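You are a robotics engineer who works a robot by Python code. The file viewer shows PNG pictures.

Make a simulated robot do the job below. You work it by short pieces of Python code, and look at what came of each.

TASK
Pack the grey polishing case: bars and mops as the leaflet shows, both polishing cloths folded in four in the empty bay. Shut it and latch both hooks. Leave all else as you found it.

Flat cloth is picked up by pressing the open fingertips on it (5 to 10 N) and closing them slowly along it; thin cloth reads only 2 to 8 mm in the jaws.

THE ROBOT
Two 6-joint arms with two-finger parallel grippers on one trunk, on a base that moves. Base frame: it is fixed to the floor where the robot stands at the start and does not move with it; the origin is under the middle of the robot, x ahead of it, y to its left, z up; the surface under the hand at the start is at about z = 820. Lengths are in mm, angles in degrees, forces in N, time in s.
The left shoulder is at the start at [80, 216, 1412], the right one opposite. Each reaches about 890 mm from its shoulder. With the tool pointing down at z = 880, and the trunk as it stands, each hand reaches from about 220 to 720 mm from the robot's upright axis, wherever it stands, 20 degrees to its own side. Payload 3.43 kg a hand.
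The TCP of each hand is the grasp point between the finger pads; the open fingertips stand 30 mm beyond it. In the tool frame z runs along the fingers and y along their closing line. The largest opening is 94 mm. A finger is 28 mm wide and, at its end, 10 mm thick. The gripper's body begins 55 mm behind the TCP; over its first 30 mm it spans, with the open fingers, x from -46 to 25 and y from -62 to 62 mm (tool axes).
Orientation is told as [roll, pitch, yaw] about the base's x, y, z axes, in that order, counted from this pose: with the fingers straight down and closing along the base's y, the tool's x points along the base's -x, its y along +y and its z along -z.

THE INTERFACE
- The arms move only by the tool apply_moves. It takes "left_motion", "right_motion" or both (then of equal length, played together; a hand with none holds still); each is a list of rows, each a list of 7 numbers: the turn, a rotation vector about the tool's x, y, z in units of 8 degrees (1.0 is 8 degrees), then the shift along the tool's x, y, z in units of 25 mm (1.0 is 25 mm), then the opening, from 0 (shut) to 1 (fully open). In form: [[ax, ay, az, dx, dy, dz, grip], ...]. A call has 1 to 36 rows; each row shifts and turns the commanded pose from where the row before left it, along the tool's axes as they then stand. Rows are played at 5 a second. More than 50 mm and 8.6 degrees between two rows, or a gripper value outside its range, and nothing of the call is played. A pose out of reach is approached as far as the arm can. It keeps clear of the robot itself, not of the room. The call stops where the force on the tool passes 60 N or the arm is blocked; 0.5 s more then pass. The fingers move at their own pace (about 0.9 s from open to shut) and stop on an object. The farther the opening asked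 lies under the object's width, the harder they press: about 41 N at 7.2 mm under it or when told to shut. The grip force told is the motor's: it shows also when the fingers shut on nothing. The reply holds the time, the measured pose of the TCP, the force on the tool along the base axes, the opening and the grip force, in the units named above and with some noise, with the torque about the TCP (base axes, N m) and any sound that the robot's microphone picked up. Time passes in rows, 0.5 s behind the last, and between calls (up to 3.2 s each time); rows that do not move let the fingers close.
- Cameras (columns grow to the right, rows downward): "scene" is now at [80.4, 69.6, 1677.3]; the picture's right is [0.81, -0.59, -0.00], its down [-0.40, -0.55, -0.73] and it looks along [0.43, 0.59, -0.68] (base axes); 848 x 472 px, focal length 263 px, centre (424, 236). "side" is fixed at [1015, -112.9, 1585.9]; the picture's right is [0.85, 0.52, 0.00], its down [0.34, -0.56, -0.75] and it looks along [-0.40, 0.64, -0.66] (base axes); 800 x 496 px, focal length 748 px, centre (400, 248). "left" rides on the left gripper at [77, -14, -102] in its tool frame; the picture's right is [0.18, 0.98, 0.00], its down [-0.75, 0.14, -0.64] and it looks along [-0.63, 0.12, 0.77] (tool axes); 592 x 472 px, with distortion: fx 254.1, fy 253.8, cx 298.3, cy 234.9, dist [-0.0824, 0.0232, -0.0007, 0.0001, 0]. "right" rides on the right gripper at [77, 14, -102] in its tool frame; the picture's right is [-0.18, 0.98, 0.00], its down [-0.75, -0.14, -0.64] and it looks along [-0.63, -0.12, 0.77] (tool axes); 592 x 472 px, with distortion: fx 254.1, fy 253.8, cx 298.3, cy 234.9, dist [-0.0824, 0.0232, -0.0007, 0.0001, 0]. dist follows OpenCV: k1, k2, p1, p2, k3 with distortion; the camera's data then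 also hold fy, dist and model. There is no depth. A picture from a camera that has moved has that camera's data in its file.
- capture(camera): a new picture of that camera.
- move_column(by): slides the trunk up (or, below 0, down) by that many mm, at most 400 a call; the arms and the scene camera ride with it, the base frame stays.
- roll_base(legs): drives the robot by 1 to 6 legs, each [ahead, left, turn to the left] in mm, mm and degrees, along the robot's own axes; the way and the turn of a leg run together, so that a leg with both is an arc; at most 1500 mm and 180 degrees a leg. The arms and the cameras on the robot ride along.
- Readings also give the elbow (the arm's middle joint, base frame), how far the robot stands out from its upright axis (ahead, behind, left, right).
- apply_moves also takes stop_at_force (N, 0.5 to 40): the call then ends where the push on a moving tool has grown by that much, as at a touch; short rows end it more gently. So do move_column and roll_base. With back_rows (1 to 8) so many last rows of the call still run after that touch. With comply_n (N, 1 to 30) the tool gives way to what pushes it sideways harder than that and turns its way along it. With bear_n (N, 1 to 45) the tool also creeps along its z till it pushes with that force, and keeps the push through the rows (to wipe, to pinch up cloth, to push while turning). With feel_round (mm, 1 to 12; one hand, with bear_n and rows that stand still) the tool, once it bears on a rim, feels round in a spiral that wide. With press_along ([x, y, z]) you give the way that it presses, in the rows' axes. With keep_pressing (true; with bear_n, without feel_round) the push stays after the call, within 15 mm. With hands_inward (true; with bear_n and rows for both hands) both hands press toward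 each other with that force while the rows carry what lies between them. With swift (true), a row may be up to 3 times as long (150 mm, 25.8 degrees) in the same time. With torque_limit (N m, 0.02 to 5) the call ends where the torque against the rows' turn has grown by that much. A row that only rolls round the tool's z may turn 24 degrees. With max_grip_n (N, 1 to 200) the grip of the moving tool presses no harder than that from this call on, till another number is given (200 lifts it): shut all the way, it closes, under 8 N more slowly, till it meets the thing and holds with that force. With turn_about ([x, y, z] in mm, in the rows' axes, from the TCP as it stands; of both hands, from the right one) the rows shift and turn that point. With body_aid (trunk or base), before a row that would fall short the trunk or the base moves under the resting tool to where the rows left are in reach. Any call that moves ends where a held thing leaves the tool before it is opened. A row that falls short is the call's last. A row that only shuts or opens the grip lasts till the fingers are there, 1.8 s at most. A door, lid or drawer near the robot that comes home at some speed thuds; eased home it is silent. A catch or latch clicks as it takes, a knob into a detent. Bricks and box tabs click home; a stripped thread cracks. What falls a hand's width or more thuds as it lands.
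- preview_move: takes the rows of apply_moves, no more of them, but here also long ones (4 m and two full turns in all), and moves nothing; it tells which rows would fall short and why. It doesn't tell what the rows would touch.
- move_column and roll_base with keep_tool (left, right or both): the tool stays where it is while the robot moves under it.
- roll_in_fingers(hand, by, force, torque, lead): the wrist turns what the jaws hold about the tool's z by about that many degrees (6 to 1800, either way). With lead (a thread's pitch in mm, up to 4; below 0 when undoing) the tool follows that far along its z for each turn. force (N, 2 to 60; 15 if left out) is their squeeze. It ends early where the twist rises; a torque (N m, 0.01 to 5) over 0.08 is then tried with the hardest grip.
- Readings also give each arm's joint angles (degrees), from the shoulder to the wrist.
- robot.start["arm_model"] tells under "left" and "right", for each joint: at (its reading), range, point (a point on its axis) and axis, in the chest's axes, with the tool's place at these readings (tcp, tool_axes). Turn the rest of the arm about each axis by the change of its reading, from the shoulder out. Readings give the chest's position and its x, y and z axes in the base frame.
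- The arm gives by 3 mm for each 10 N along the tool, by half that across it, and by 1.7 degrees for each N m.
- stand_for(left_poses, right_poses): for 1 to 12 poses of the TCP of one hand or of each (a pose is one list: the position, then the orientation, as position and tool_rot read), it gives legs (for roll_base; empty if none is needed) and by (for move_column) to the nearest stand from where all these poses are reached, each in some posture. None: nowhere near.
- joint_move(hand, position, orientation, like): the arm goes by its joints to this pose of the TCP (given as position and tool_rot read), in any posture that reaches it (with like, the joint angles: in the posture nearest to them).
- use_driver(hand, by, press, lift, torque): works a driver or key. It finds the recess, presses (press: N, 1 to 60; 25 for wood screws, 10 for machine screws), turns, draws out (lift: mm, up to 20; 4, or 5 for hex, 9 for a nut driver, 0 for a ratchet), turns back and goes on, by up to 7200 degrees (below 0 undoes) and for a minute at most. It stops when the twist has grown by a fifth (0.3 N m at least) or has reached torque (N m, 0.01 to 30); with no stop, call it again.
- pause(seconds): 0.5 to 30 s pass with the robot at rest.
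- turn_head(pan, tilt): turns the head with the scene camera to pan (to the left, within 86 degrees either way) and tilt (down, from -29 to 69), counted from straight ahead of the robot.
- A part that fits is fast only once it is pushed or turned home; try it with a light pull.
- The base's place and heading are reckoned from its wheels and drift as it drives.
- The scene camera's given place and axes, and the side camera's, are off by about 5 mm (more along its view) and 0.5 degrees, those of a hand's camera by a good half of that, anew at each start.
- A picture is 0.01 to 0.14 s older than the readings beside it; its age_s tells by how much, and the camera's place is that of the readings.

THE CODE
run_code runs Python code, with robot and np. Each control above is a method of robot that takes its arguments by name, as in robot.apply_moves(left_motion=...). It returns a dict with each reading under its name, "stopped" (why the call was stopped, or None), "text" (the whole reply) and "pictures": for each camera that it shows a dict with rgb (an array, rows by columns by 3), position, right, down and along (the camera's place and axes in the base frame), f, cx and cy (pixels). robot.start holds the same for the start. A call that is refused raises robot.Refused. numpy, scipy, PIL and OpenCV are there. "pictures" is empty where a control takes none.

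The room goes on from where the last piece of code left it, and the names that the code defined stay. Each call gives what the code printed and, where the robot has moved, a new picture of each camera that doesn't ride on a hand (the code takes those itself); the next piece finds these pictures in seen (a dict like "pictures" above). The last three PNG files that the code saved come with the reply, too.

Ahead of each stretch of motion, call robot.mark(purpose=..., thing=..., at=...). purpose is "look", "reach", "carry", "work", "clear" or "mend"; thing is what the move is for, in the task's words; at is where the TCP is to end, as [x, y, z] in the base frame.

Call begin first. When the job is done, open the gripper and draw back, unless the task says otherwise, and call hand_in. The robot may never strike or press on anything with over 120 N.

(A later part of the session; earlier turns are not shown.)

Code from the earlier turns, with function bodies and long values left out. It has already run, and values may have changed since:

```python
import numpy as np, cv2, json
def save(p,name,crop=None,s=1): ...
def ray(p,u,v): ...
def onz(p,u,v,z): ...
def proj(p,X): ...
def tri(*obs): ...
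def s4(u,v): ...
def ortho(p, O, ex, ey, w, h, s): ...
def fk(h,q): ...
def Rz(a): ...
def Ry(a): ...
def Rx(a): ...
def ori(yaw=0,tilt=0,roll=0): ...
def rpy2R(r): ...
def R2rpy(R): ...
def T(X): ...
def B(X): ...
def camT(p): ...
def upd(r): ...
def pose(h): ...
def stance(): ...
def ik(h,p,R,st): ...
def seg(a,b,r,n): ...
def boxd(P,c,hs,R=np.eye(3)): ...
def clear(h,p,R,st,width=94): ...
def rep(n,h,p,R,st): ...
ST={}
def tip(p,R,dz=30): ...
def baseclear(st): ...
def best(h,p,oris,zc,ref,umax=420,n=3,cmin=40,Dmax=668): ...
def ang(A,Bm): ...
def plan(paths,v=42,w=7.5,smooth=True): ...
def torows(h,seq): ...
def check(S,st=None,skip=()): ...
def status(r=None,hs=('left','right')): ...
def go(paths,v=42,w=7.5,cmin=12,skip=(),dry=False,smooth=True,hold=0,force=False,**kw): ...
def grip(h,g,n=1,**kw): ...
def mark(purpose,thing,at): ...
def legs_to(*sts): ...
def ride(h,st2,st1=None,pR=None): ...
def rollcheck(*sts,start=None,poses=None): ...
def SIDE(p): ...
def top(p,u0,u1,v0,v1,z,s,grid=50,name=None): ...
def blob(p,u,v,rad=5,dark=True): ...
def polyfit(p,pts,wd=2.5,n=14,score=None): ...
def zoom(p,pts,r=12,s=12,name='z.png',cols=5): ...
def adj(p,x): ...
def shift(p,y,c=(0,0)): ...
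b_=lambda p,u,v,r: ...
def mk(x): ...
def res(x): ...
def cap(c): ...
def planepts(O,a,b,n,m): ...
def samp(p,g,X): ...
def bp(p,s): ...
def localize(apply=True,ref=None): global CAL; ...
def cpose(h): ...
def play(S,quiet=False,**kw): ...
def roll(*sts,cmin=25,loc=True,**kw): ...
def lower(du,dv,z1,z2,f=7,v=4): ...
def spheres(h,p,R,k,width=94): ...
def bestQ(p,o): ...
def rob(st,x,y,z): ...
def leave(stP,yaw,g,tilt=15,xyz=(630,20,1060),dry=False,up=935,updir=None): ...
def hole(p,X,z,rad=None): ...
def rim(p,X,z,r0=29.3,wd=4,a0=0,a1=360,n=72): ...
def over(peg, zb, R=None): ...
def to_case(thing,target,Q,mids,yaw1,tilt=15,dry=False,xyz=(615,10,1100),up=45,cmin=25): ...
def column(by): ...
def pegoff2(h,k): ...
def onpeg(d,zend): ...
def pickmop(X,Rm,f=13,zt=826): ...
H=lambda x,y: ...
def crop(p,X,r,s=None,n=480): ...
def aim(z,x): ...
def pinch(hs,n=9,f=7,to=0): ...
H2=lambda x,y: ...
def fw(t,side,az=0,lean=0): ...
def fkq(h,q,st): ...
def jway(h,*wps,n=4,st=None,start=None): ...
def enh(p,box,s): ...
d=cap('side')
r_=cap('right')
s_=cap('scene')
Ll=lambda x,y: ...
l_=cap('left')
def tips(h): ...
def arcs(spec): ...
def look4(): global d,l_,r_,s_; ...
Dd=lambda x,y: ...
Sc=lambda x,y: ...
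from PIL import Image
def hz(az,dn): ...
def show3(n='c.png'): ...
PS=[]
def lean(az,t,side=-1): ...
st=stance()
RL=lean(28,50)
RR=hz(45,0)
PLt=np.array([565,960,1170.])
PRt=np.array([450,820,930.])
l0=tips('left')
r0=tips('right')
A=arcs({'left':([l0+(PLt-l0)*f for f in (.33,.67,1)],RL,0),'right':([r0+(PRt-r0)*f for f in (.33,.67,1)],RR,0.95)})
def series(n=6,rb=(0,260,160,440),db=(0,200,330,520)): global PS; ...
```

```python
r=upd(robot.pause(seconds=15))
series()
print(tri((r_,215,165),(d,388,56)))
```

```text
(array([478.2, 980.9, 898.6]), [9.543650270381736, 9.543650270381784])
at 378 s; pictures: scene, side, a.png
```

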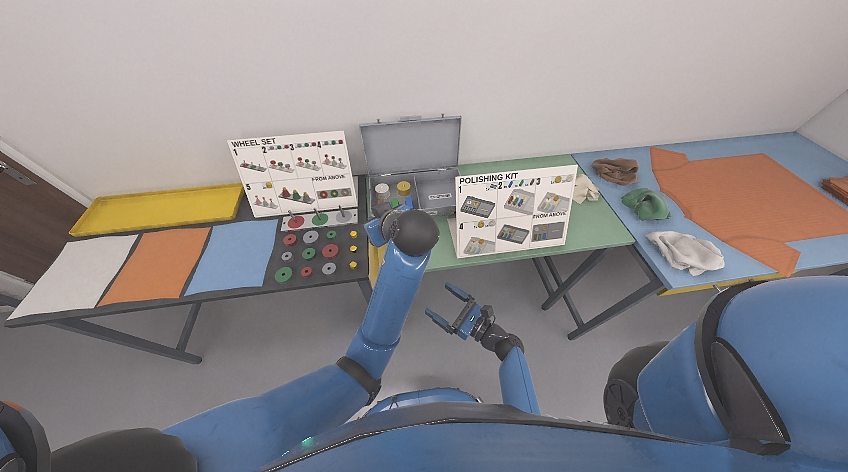

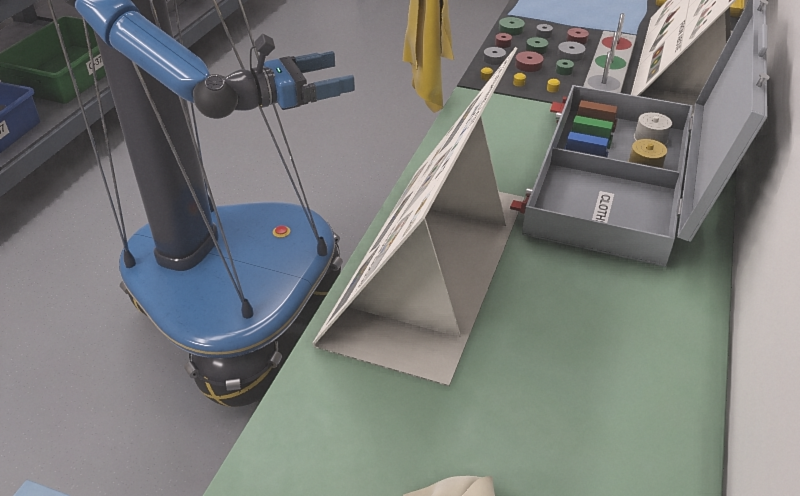

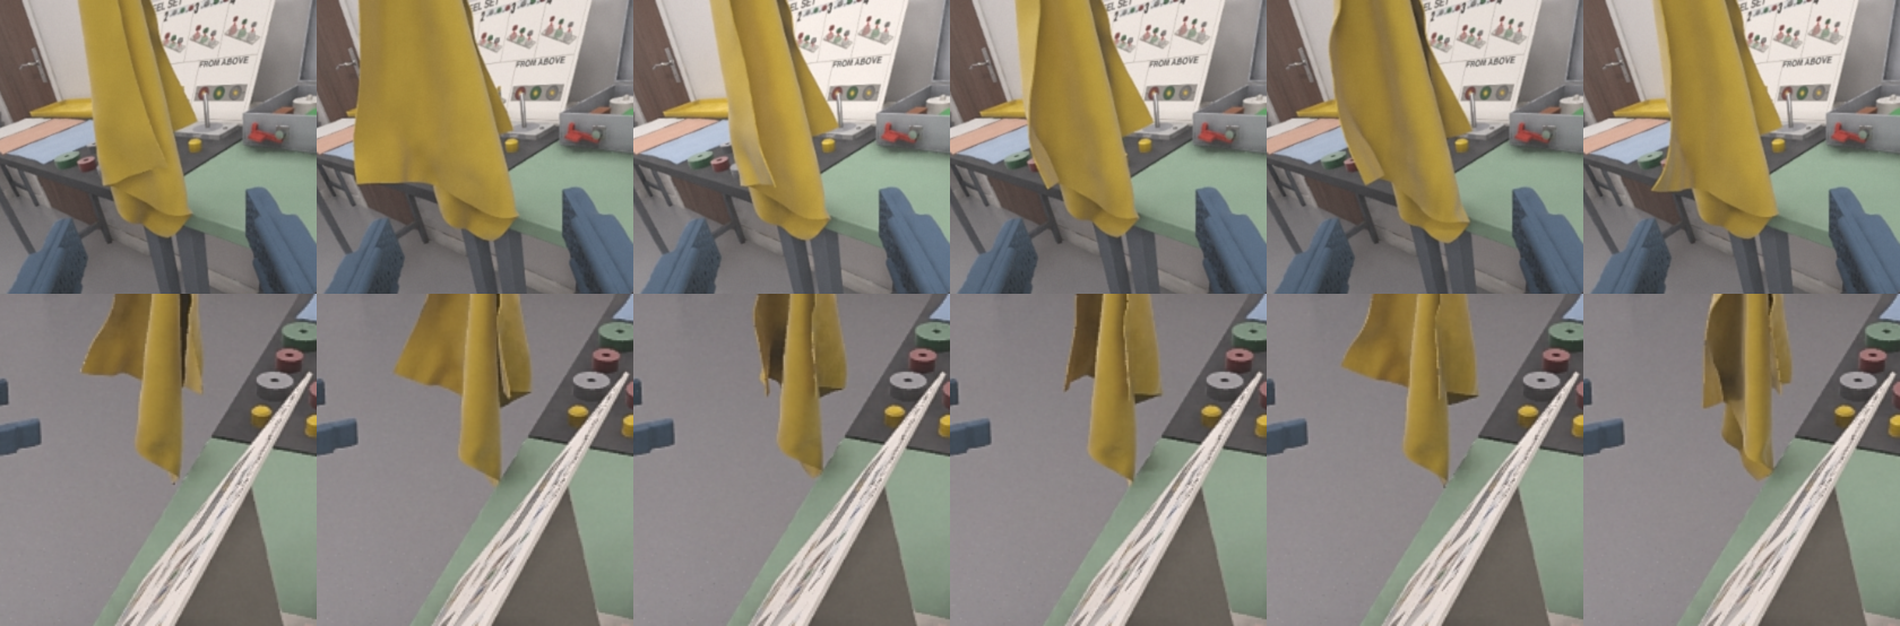

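```python
def onsph(p,u,v,C,R):
    o,dd=ray(p,u,v);b=dd@(o-C);c=(o-C)@(o-C)-R*R;D=b*b-c
    if D<0: return None
    return [np.round(o+dd*(-b+s*np.sqrt(D))) for s in (-1,1)]
Bp=tips('left')
a,b=PS[0]
for u,v in [(193.6,161.6),(305.7,145.7),(285,163),(221,168),(179,143)]: print('r',u,v,[np.round(onz(a,u,v,z)) for z in (915,925,935)],onsph(a,u,v,Bp,258))
for u,v in [(379,47),(410,62),(399,58),(375,43),(402,68)]: print('d',u,v,[np.round(onz(b,u,v,z)) for z in (915,925,935)],onsph(b,u,v,Bp,258))
print('lobe',tri((a,160+190*.883,215*.883),(b,330+180*.6,(480-294)*.6)))
print('C',tri((a,160+196*.883,125*.883),(b,452,62)))
```

```text
r 193.6 161.6 [array([ 461., 1003.,  915.]), array([452., 972., 925.]), array([442., 942., 935.])] None
r 305.7 145.7 [array([539., 901., 915.]), array([521., 882., 925.]), array([503., 862., 935.])] None
r 285 163 [array([502., 892., 915.]), array([488., 873., 925.]), array([474., 855., 935.])] None
r 221 168 [array([467., 950., 915.]), array([457., 925., 925.]), array([446., 900., 935.])] None
r 179 143 [array([ 485., 1102.,  915.]), array([ 473., 1061.,  925.]), array([ 461., 1020.,  935.])] [array([422., 892., 966.]), array([454., 999., 940.])]
d 379 47 [array([468., 960., 915.]), array([475., 942., 925.]), array([483., 923., 935.])] [array([ 557.,  742., 1032.]), array([478., 935., 928.])]
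d 410 62 [array([546., 924., 915.]), array([552., 905., 925.]), array([559., 887., 935.])] [array([ 601.,  769., 1000.]), array([546., 923., 915.])]
d 399 58 [array([520., 931., 915.]), array([527., 913., 925.]), array([534., 895., 935.])] [array([ 585.,  759., 1009.]), array([522., 926., 918.])]
d 375 43 [array([454., 973., 915.]), array([462., 954., 925.]), array([470., 936., 935.])] [array([ 552.,  738., 1040.]), array([467., 941., 932.])]
d 402 68 [array([540., 896., 915.]), array([546., 878., 925.]), array([553., 861., 935.])] [array([577., 795., 972.]), array([548., 874., 927.])]
lobe (array([601.9, 937.1, 815.3]), [3.5431760226652065, 3.5431760226653037])
C (array([624.9, 934.6, 922.8]), [1.2568270298420436, 1.2568270298425188])
at 378 s; pictures: none, as the robot has not moved
```

```python
RR=hz(45,0)
mark('reach','yellow polishing cloth, second corner',tip(np.array([514,938,938.]),RR))
go({'right':[(tip(np.array([452,866,936.]),RR),RR,1.0,25),(tip(np.array([475,899,938.]),RR),RR,1.0,14),(tip(np.array([514,938,938.]),RR),RR,1.0,6)]})
series(rb=(0,330,130,470))
```

```text
right [492.9 917.5 937.2] [  -1.4   89.7 -136.3] w 93.9 g 0.0 F [ 0.4 -0.6  0.8]
t 381.9 stopped None stance [  44.9  903.9    0.4 1412.3]
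  > right joints allow a turn about the tool's z of: [110.0, -230.0]
  > stops so far: 1
at 387 s; pictures: scene, side, a.png
```

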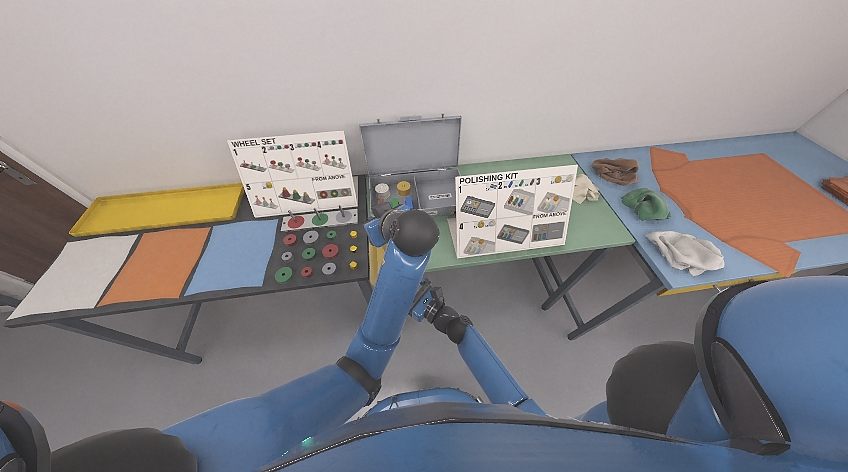

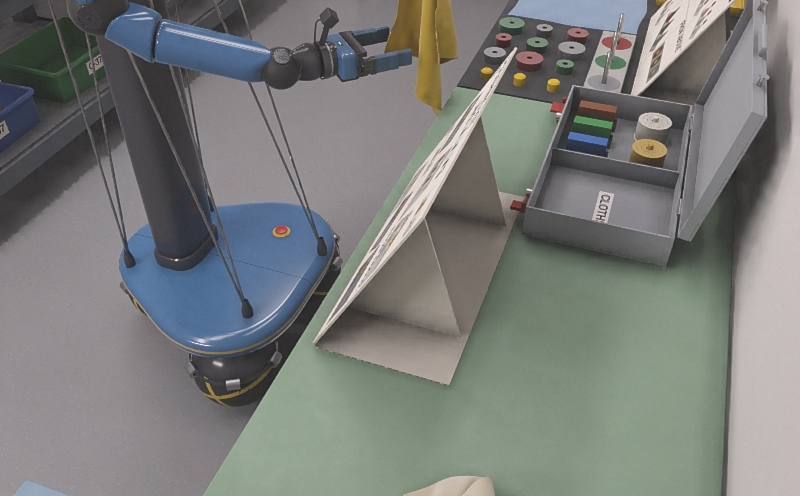

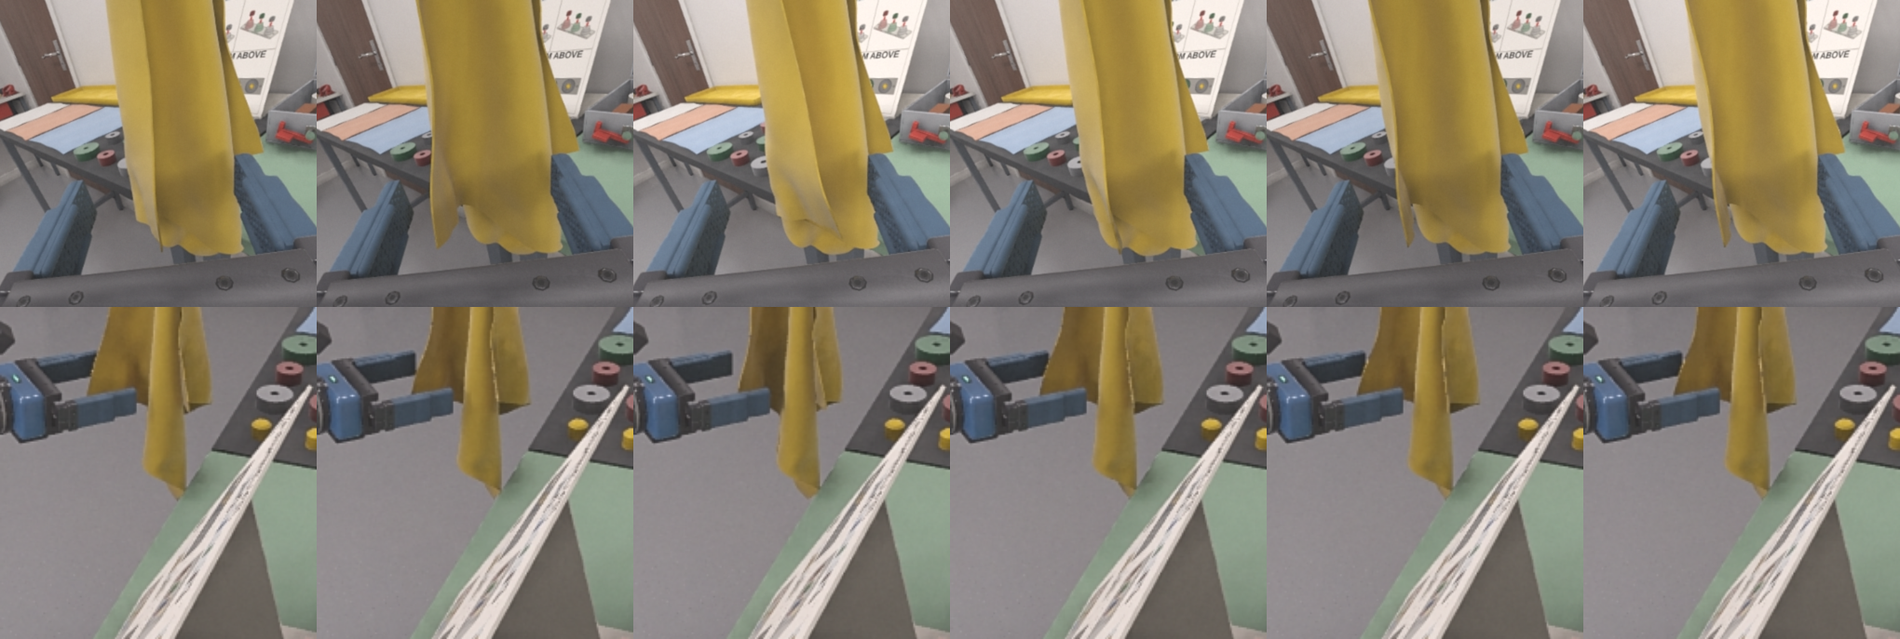

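```python
a,b=PS[4]
X,e=tri((a,283.6,265),(b,383,53));p,R=pose('right');print(X,e,R.T@(X-p))
Image.fromarray(a['rgb'][100:330,170:420]).resize((1000,920),Image.LANCZOS).save('a.png')
Image.fromarray(b['rgb'][0:110,340:470]).resize((1040,880),Image.LANCZOS).save('b.png')
```

```text
[485.7 928.3 916.4] [4.665898789520109, 4.66589878952031] [-20.8 -12.7   2.7]
at 387 s; pictures: a.png, b.png
```

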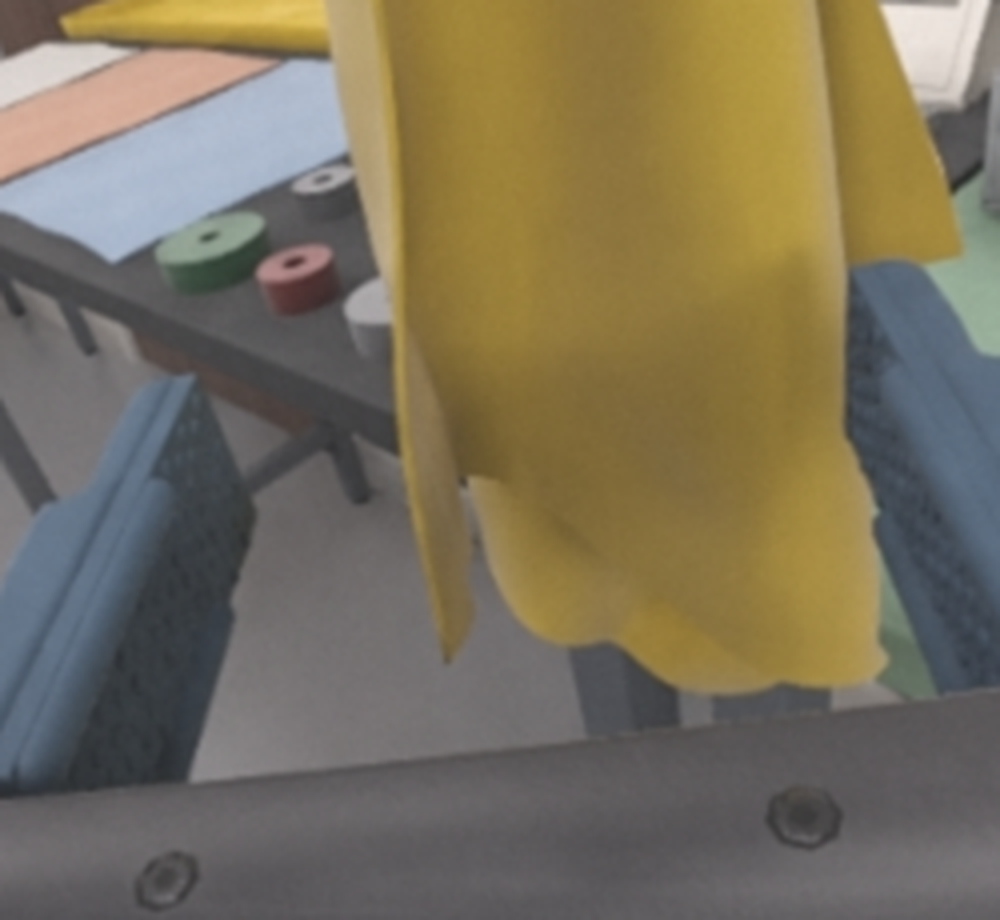

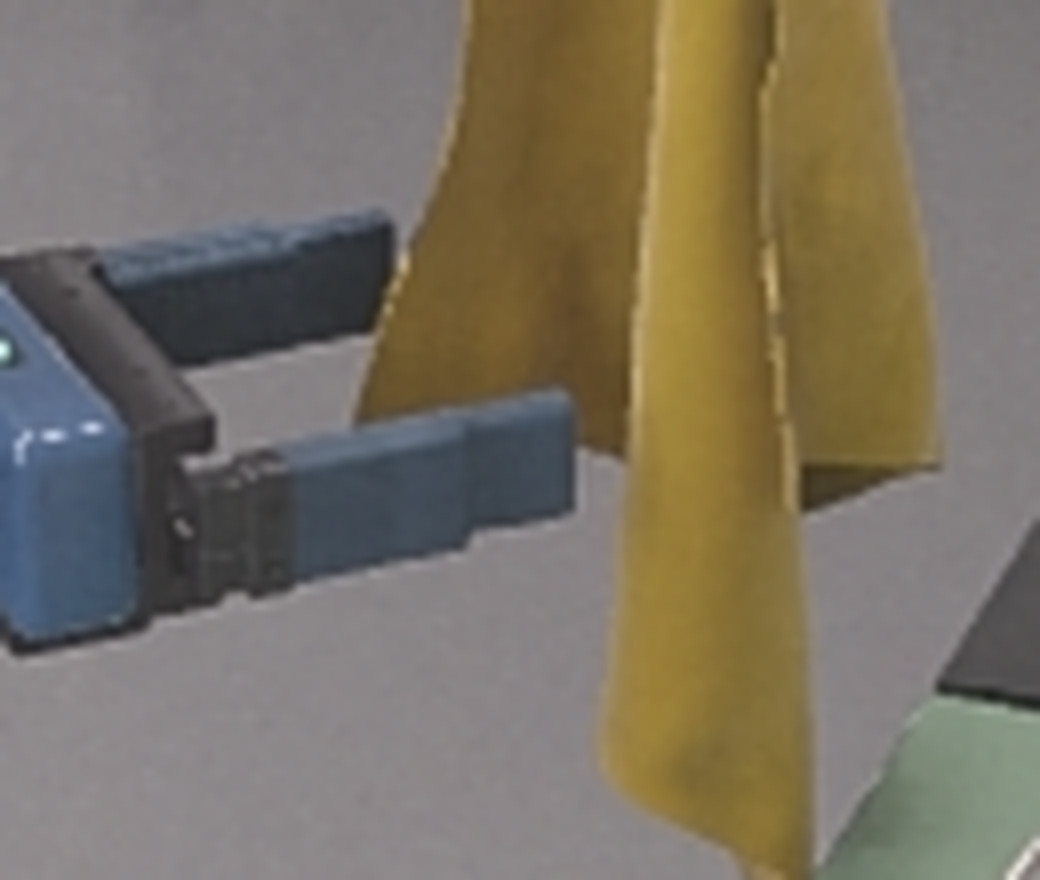

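```python
p,R=cpose('right')
p1=p+R@np.array([-4,-5,5.])
mark('reach','yellow polishing cloth, second corner',p1)
go({'right':[(p+(p1-p)*f,R,g,3) for f,g in ((.35,.7),(.7,.42),(1,.2))]+[(p1,R,0)]},hold=3)
show3()
```

```text
right [493.5 924.7 933.6] [  -4.8   89.6 -139.7] w 6.0 g 40.9 F [ 0.8 -1.7  1.7]
t 389.8 stopped None stance [  44.7  903.8    0.4 1412.3]
  > right joints allow a turn about the tool's z of: [110.0, -230.0]
  > stops so far: 1
at 390 s; pictures: scene, side, c.png
```

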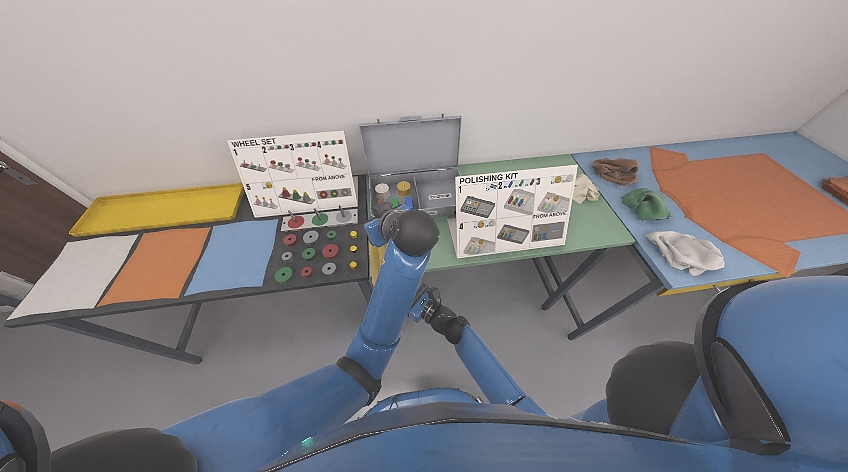

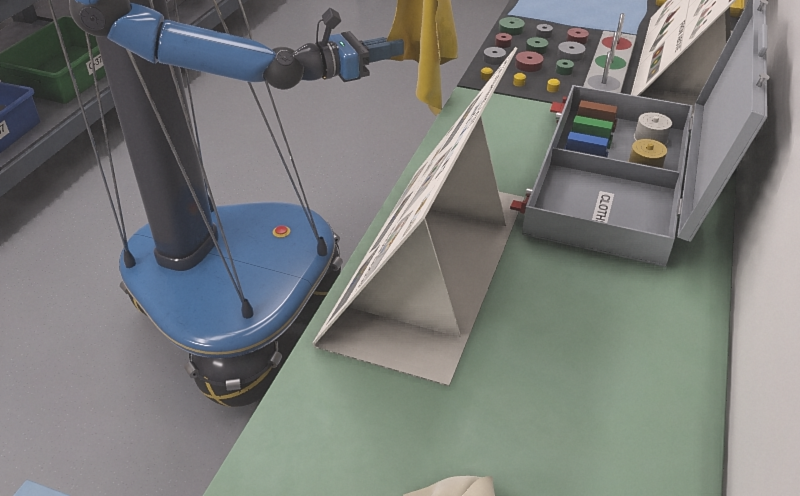

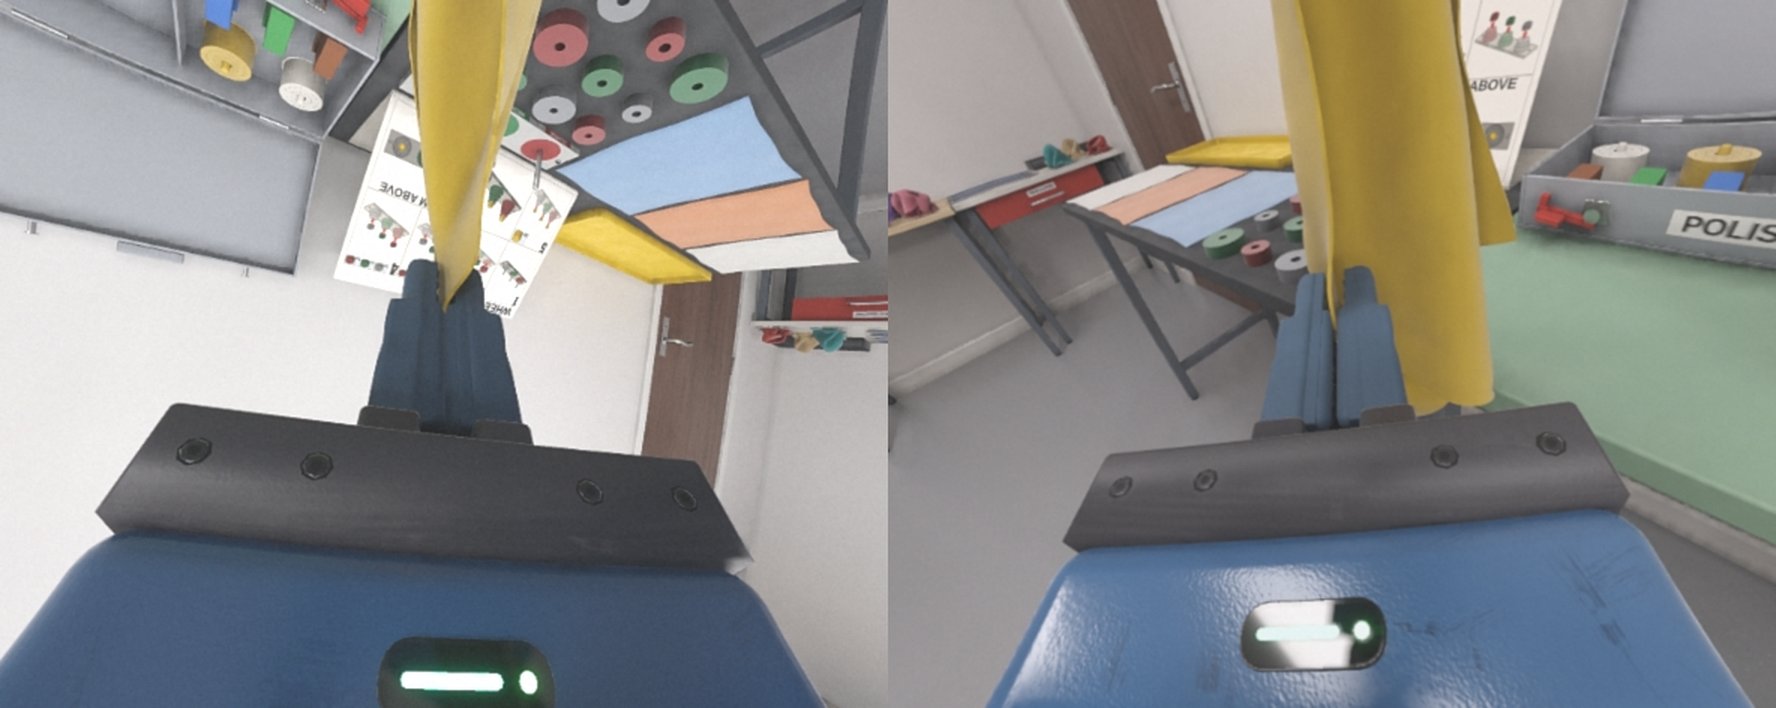

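```python
from scipy.spatial.transform import Slerp, Rotation as Rot
def gc(h,dep=15):
    p,R=cpose(h);return p+R[:,2]*(30-dep)
gl,gr=gc('left'),gc('right');print(gl,gr,np.linalg.norm(gl-gr))
def swing(gl1,gr1,RL1,RR1,n=5,slack=8):
    gl,gr=gc('left'),gc('right');m0=(gl+gr)/2;m1=(gl1+gr1)/2
    d0=gl-gr;d1=gl1-gr1;L0,L1=np.linalg.norm(d0),np.linalg.norm(d1)
    ax=np.cross(d0,d1);an=np.arctan2(np.linalg.norm(ax),d0@d1);ax/=np.linalg.norm(ax)
    sl=Slerp([0,1],Rot.from_matrix([cpose('left')[1],RL1]));sr=Slerp([0,1],Rot.from_matrix([cpose('right')[1],RR1]))
    out={'left':[],'right':[]}
    for f in np.linspace(0,1,n+1)[1:]:
        dd=Rot.from_rotvec(ax*an*f).apply(d0/L0)*(L0+(L1-L0)*f-slack*np.sin(np.pi*f));m=m0+(m1-m0)*f
        Rl,Rr=sl(f).as_matrix(),sr(f).as_matrix()
        out['left'].append((m+dd/2-Rl[:,2]*15,Rl,0));out['right'].append((m-dd/2-Rr[:,2]*15,Rr,0))
    return out
RL1,RR1=fw(45,-1),fw(45,1)
A=swing(np.array([560,1038,1050.])-15*RL1[:,2],np.array([560,792,1050.])-15*RR1[:,2],RL1,RR1)
go(A,dry=True,v=25,w=5.5)
```

```text
[ 554.9  954.6 1179.6] [503.4 934.5 934. ] 251.78123307718184
check {'left': {'rows': 19, 'clear': (327, 'leaflet', 0), 'D': 384, 'bad': []}, 'right': {'rows': 19, 'clear': (185, 'leaflet', 15), 'D': 531, 'bad': []}, 'arms': 30}
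at 390 s; pictures: none, as the robot has not moved
```

```python
mark('carry','yellow polishing cloth',A['right'][-1][0])
go(A,v=25,w=5.5)
series(n=4,rb=(0,330,130,470),db=(0,200,330,520))
show3()
```

```text
left [ 537.8 1039.5 1070.8] [-45.   -0.2  89.7] w 4.4 g 40.7 F [ 0.  -0.2  1.4]
right [ 538.7  793.4 1071.5] [ 44.9  -0.1 -90. ] w 5.9 g 40.9 F [ 1.1 -1.1 -3.4]
t 394.1 stopped None stance [  44.6  904.1    0.4 1412.3]
  > left joints allow a turn about the tool's z of: [270.0, -70.0]
  > right joints allow a turn about the tool's z of: [60.0, -270.0]
  > stops so far: 1
at 403 s; pictures: scene, side, a.png, c.png
```

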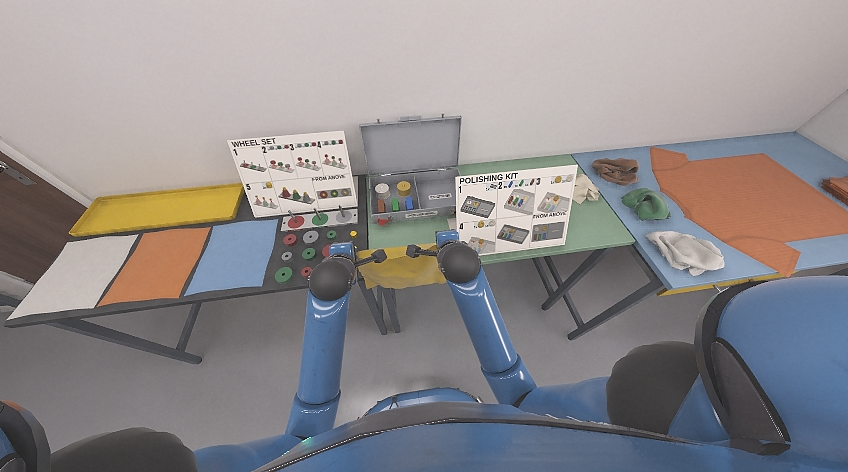

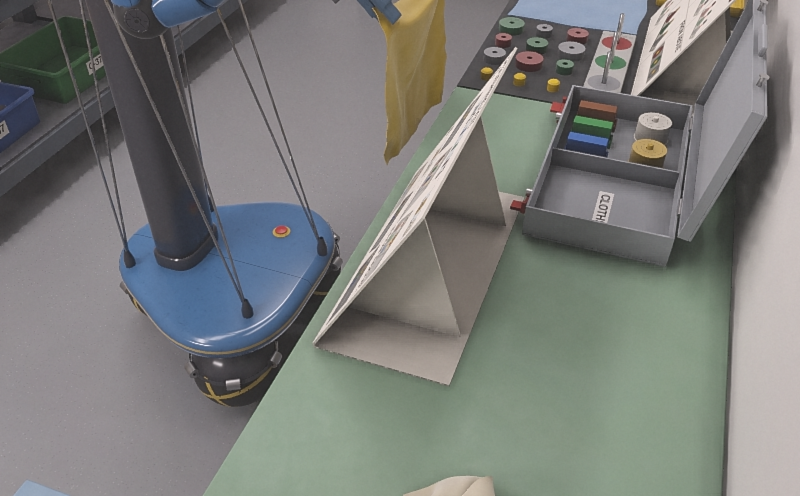

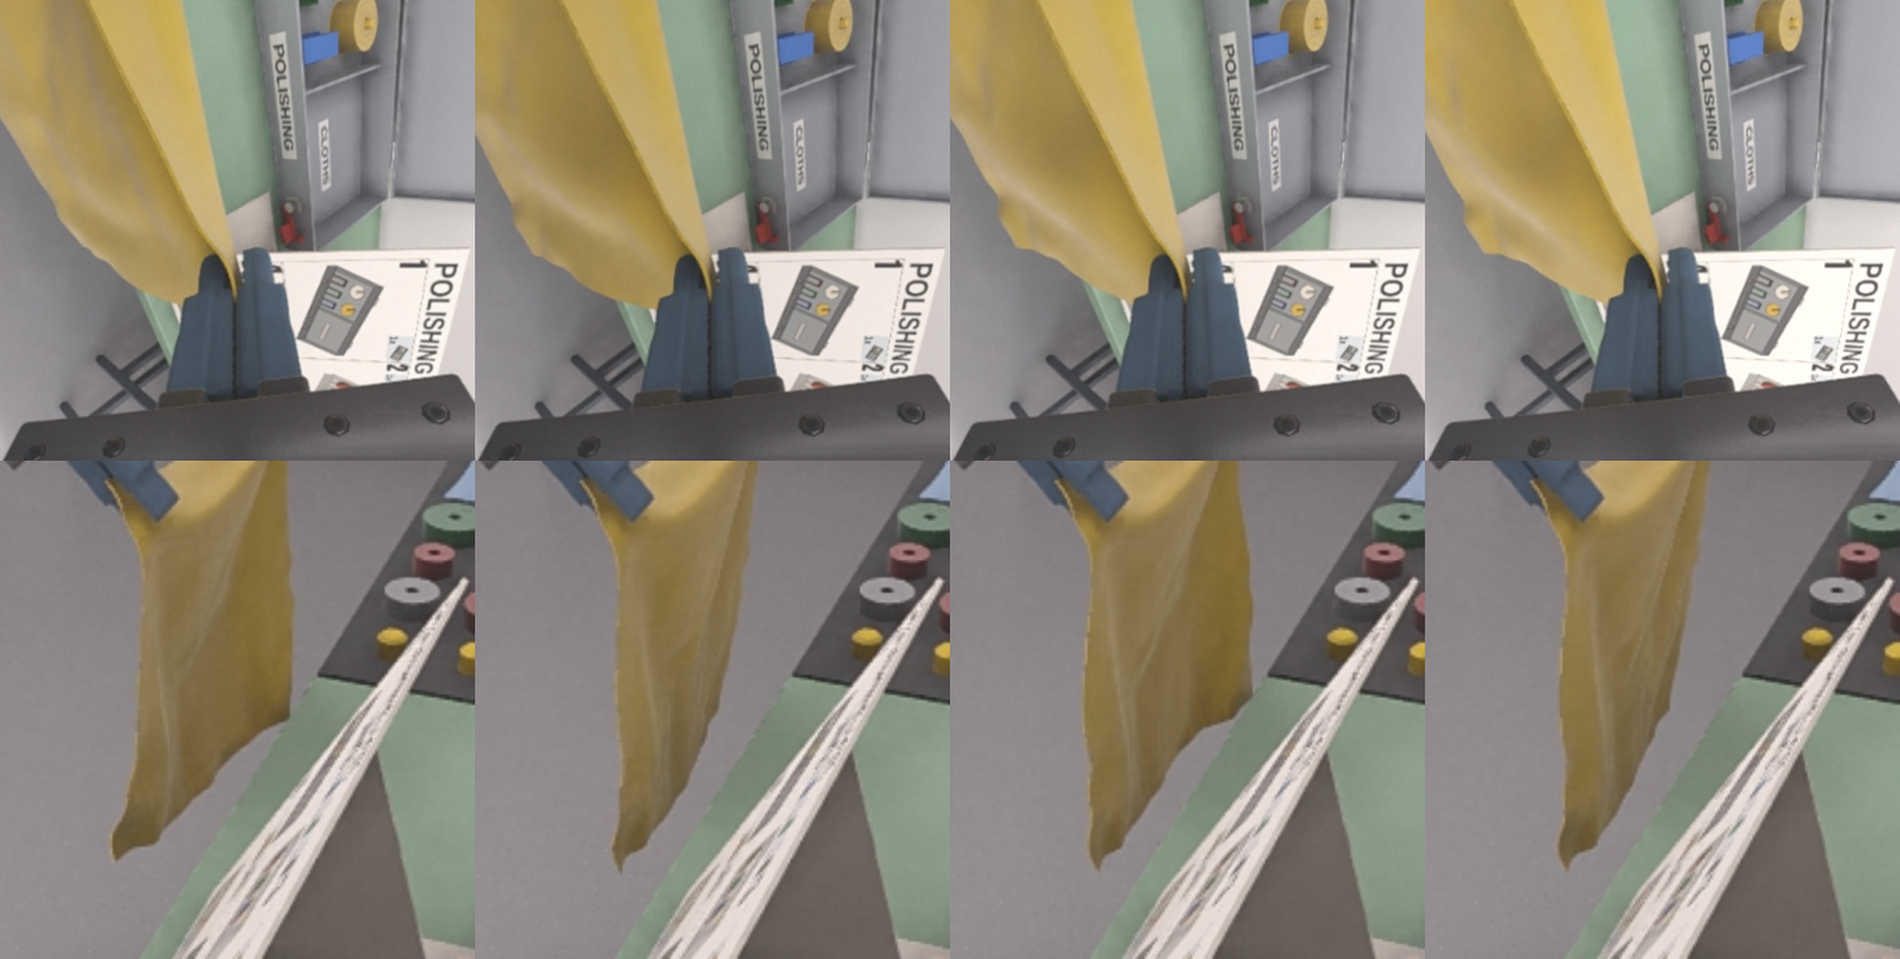

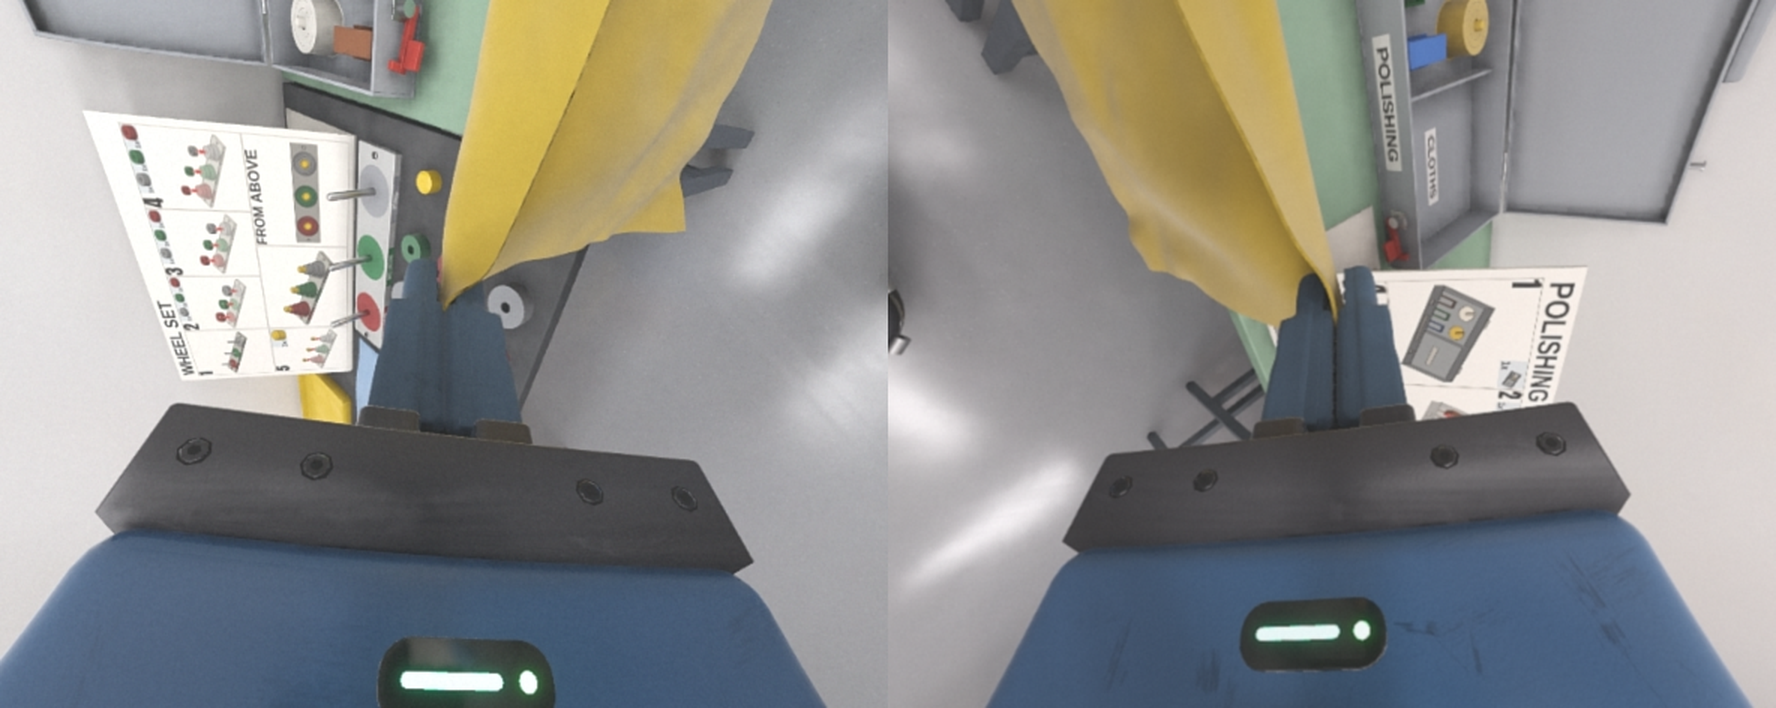

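```python
def overlay(p,pts,s=2,col=(255,0,0),box=None):
    im=cv2.resize(p['rgb'],None,fx=s,fy=s,interpolation=cv2.INTER_CUBIC).copy()
    for q in proj(p,np.array(pts)):
        if np.all(np.abs(q)<3000): cv2.circle(im,(int((q[0]+.5)*s),int((q[1]+.5)*s)),2,col,-1)
    if box: im=im[box[0]*s:box[1]*s,box[2]*s:box[3]*s]
    return im
a_,b_=gc('left',28),gc('right',28)
L=[a_+(b_-a_)*f for f in np.linspace(0,1,21)]
Image.fromarray(np.hstack([overlay(l_,L,3,box=(0,260,250,560)),overlay(r_,L,3,box=(0,260,50,360))])).save('a.png')
Image.fromarray(overlay(s_,L,8,box=(220,320,330,480))).save('b.png')
Image.fromarray(d['rgb'][0:200,330:520]).resize((950,1000),Image.LANCZOS).save('c.png')
```

```text
at 403 s; pictures: a.png, b.png, c.png
```

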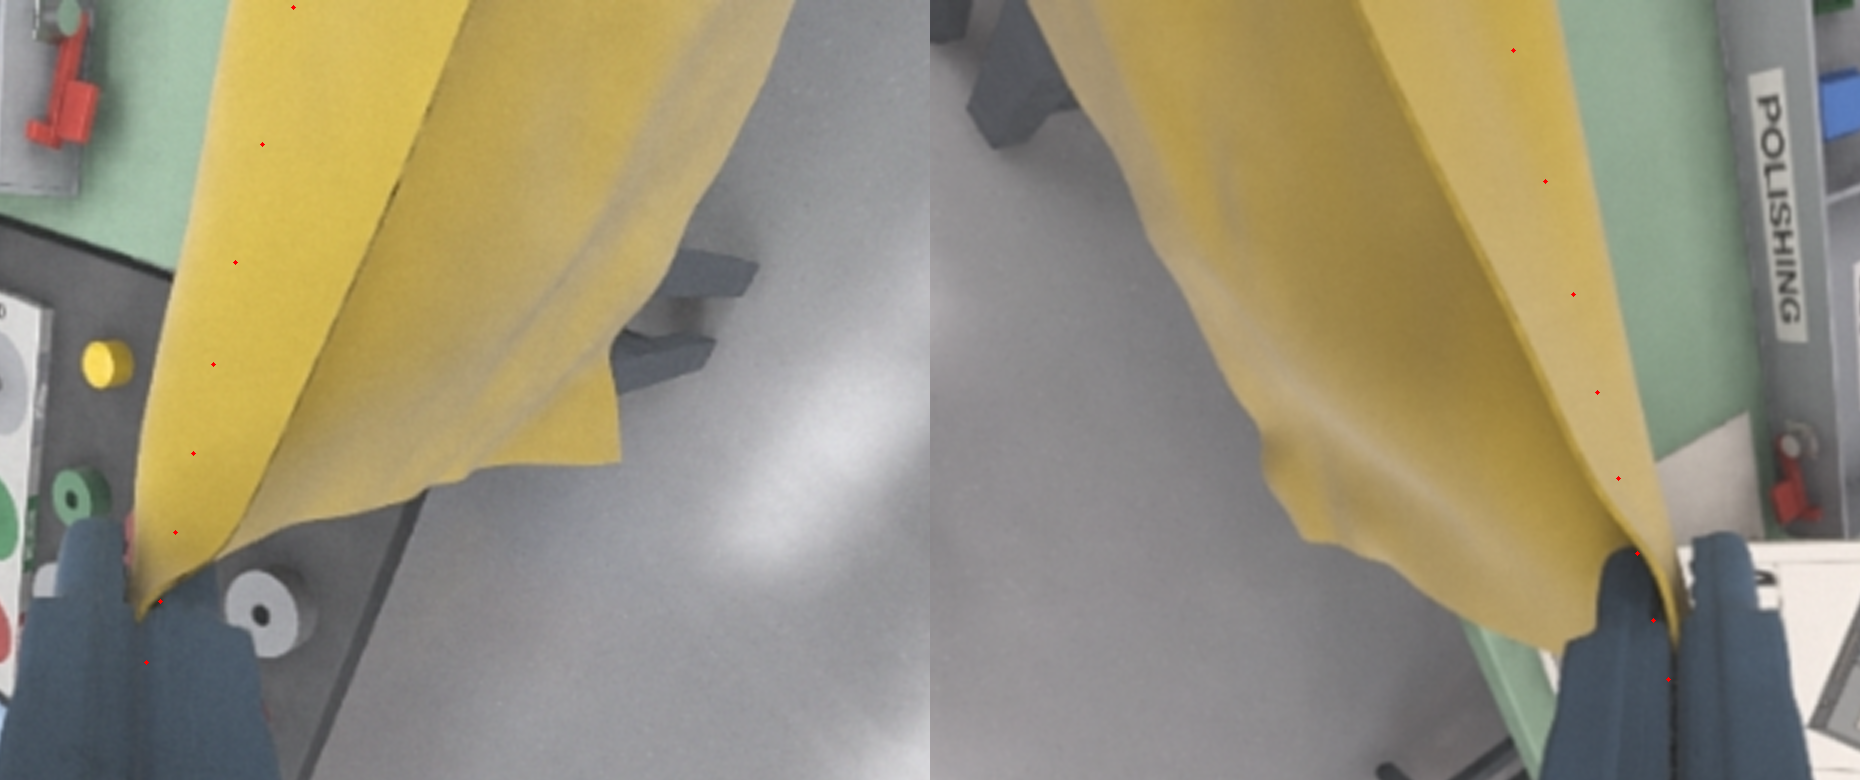

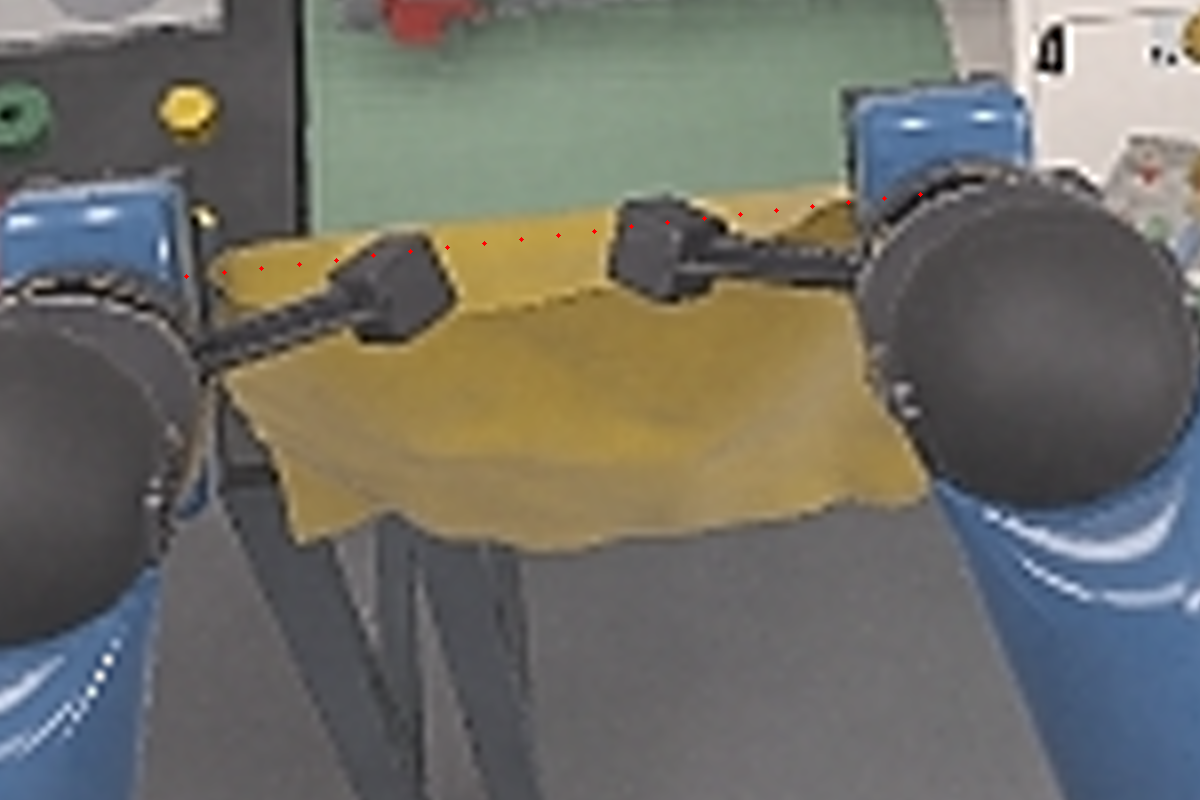

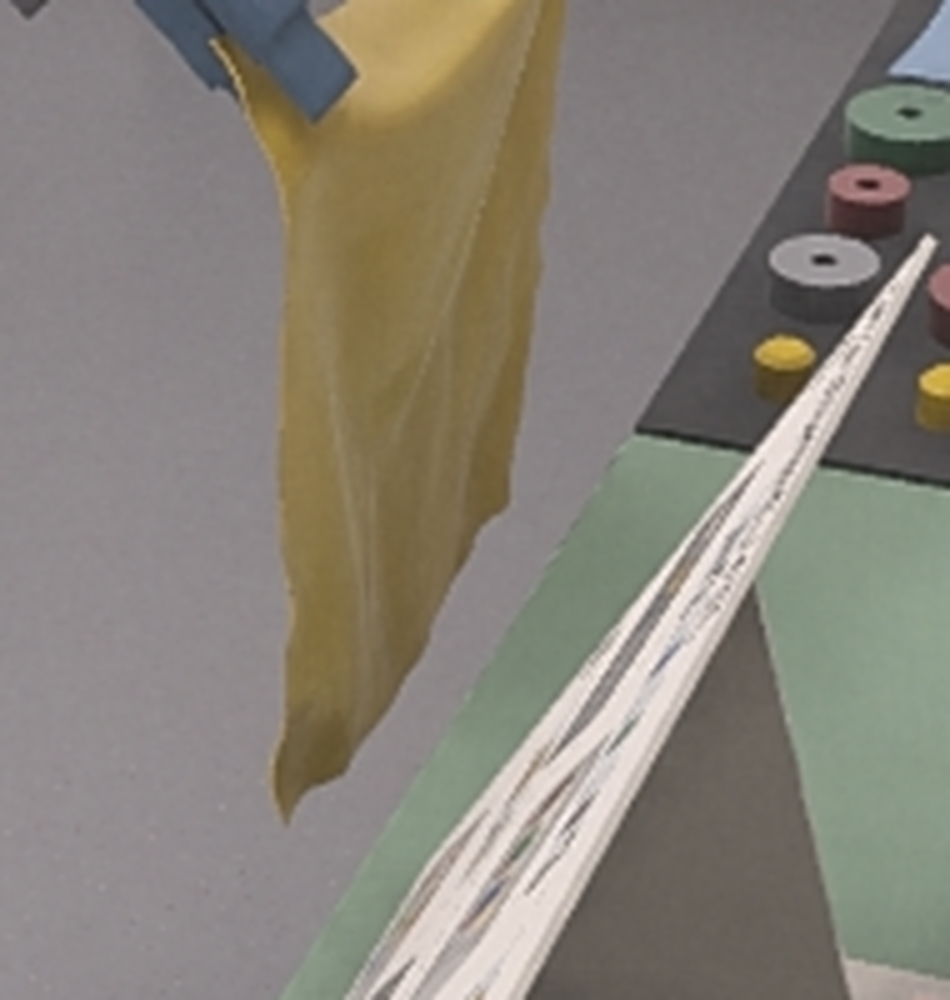

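```python
print('D',tri((d,387.4,165.2),(s_,445.6,281.9)))
print('C',tri((d,431.6,101),(s_,367.5,287.9),(l_,456.7,154)),tri((d,431.6,101),(l_,456.7,154)))
print('A',tri((d,330+213/5,40/5),(r_,50+(1675-930)/3,650/3)),tips('right'))
for t,P in ((45,(765,920)),(55,(700,920)),(70,(625,838))):
    for h,v,sd in (('left',1040,-1),('right',792,1)):
        R=fw(t,sd);rep(h+str(t),h,tip(np.array([P[0],v,P[1]],float),R),R,st)
```

```text
D (array([560.6, 765.5, 785.5]), [0.8897136343636644, 0.8897136343635251])
C (array([ 555.9, 1045.2,  776.5]), [9.30440176236854, 21.818340058797183, 17.57003989283687]) (array([ 545.3, 1052.9,  758.9]), [4.532068565026279, 4.532068565026093])
A (array([ 532.4,  797.1, 1073.4]), [7.859419018219242, 7.859419018219202]) [ 560.  792. 1050.]
left45 left ok D583 [-10.  21.   0.  76.  -9. -52. 102.] [('leaflet2', 192), ('leaflet', 231)]
right45 right ok D584 [-12.  21.   0.  76. -11. -53. 105.] [('leaflet', 38), ('leafsup', 125)]
left55 left ok D531 [-12.   6.   0.  91. -14. -43. 107.] [('leaflet', 256), ('leaflet2', 257)]
right55 right ok D533 [-15.   6.   0.  90. -18. -44. 112.] [('leaflet', 67), ('leafsup', 149)]
left70 left LIMIT D574 [-16.  -6.   0.  78. -77. -15. 172.] [('leaflet', 269), ('leaflet2', 310)]
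right70 right LIMIT D576 [-20.  -5.   0.  78. -79. -19. 175.] [('leaflet', 72), ('leafsup', 176)]
at 403 s; pictures: none, as the robot has not moved
```

```python
def two(pts,vl=1041,vr=791,g=0,du=(0,0)):
    out={'left':[],'right':[]}
    for q in pts:
        u,z,t=q[:3];sp=q[3:4]
        for h,v,sd,e in (('left',vl,-1,du[0]),('right',vr,1,du[1])):
            R=fw(t,sd);out[h].append((tip(np.array([u+e,v,z],float),R),R,g)+tuple(sp))
    return out
A=two([(590,1066,45,12),(622,1066,45,12),(657,1049,45,15),(688,1020,45,18),(738,970,45,18),(775,933,45,14)])
go(A,dry=True)
mark('work','yellow polishing cloth, first fold',A['right'][-1][0])
go(A)
show3()
Image.fromarray(s_['rgb'][170:310,310:510]).resize((1400,980),Image.LANCZOS).save('a.png')
Image.fromarray(d['rgb'][0:240,360:600]).resize((1000,1000),Image.LANCZOS).save('b.png')
```

```text
check {'left': {'rows': 21, 'clear': (201, 'leaflet2', 20), 'D': 584, 'bad': []}, 'right': {'rows': 21, 'clear': (36, 'leaflet', 20), 'D': 585, 'bad': []}, 'arms': 30}
left [ 753.5 1042.2  954. ] [-45.1  -0.2  89.8] w 4.4 g 41.0 F [-0.7  0.6  2.4]
right [754.2 791.6 953.8] [ 44.9  -0.1 -90. ] w 5.9 g 40.8 F [ 0.7 -0.1  0. ]
t 408.4 stopped None stance [  44.8  903.9    0.4 1412.3]
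  > left joints allow a turn about the tool's z of: [270.0, -70.0]
  > right joints allow a turn about the tool's z of: [60.0, -270.0]
  > stops so far: 1
at 411 s; pictures: scene, side, c.png, a.png, b.png
```

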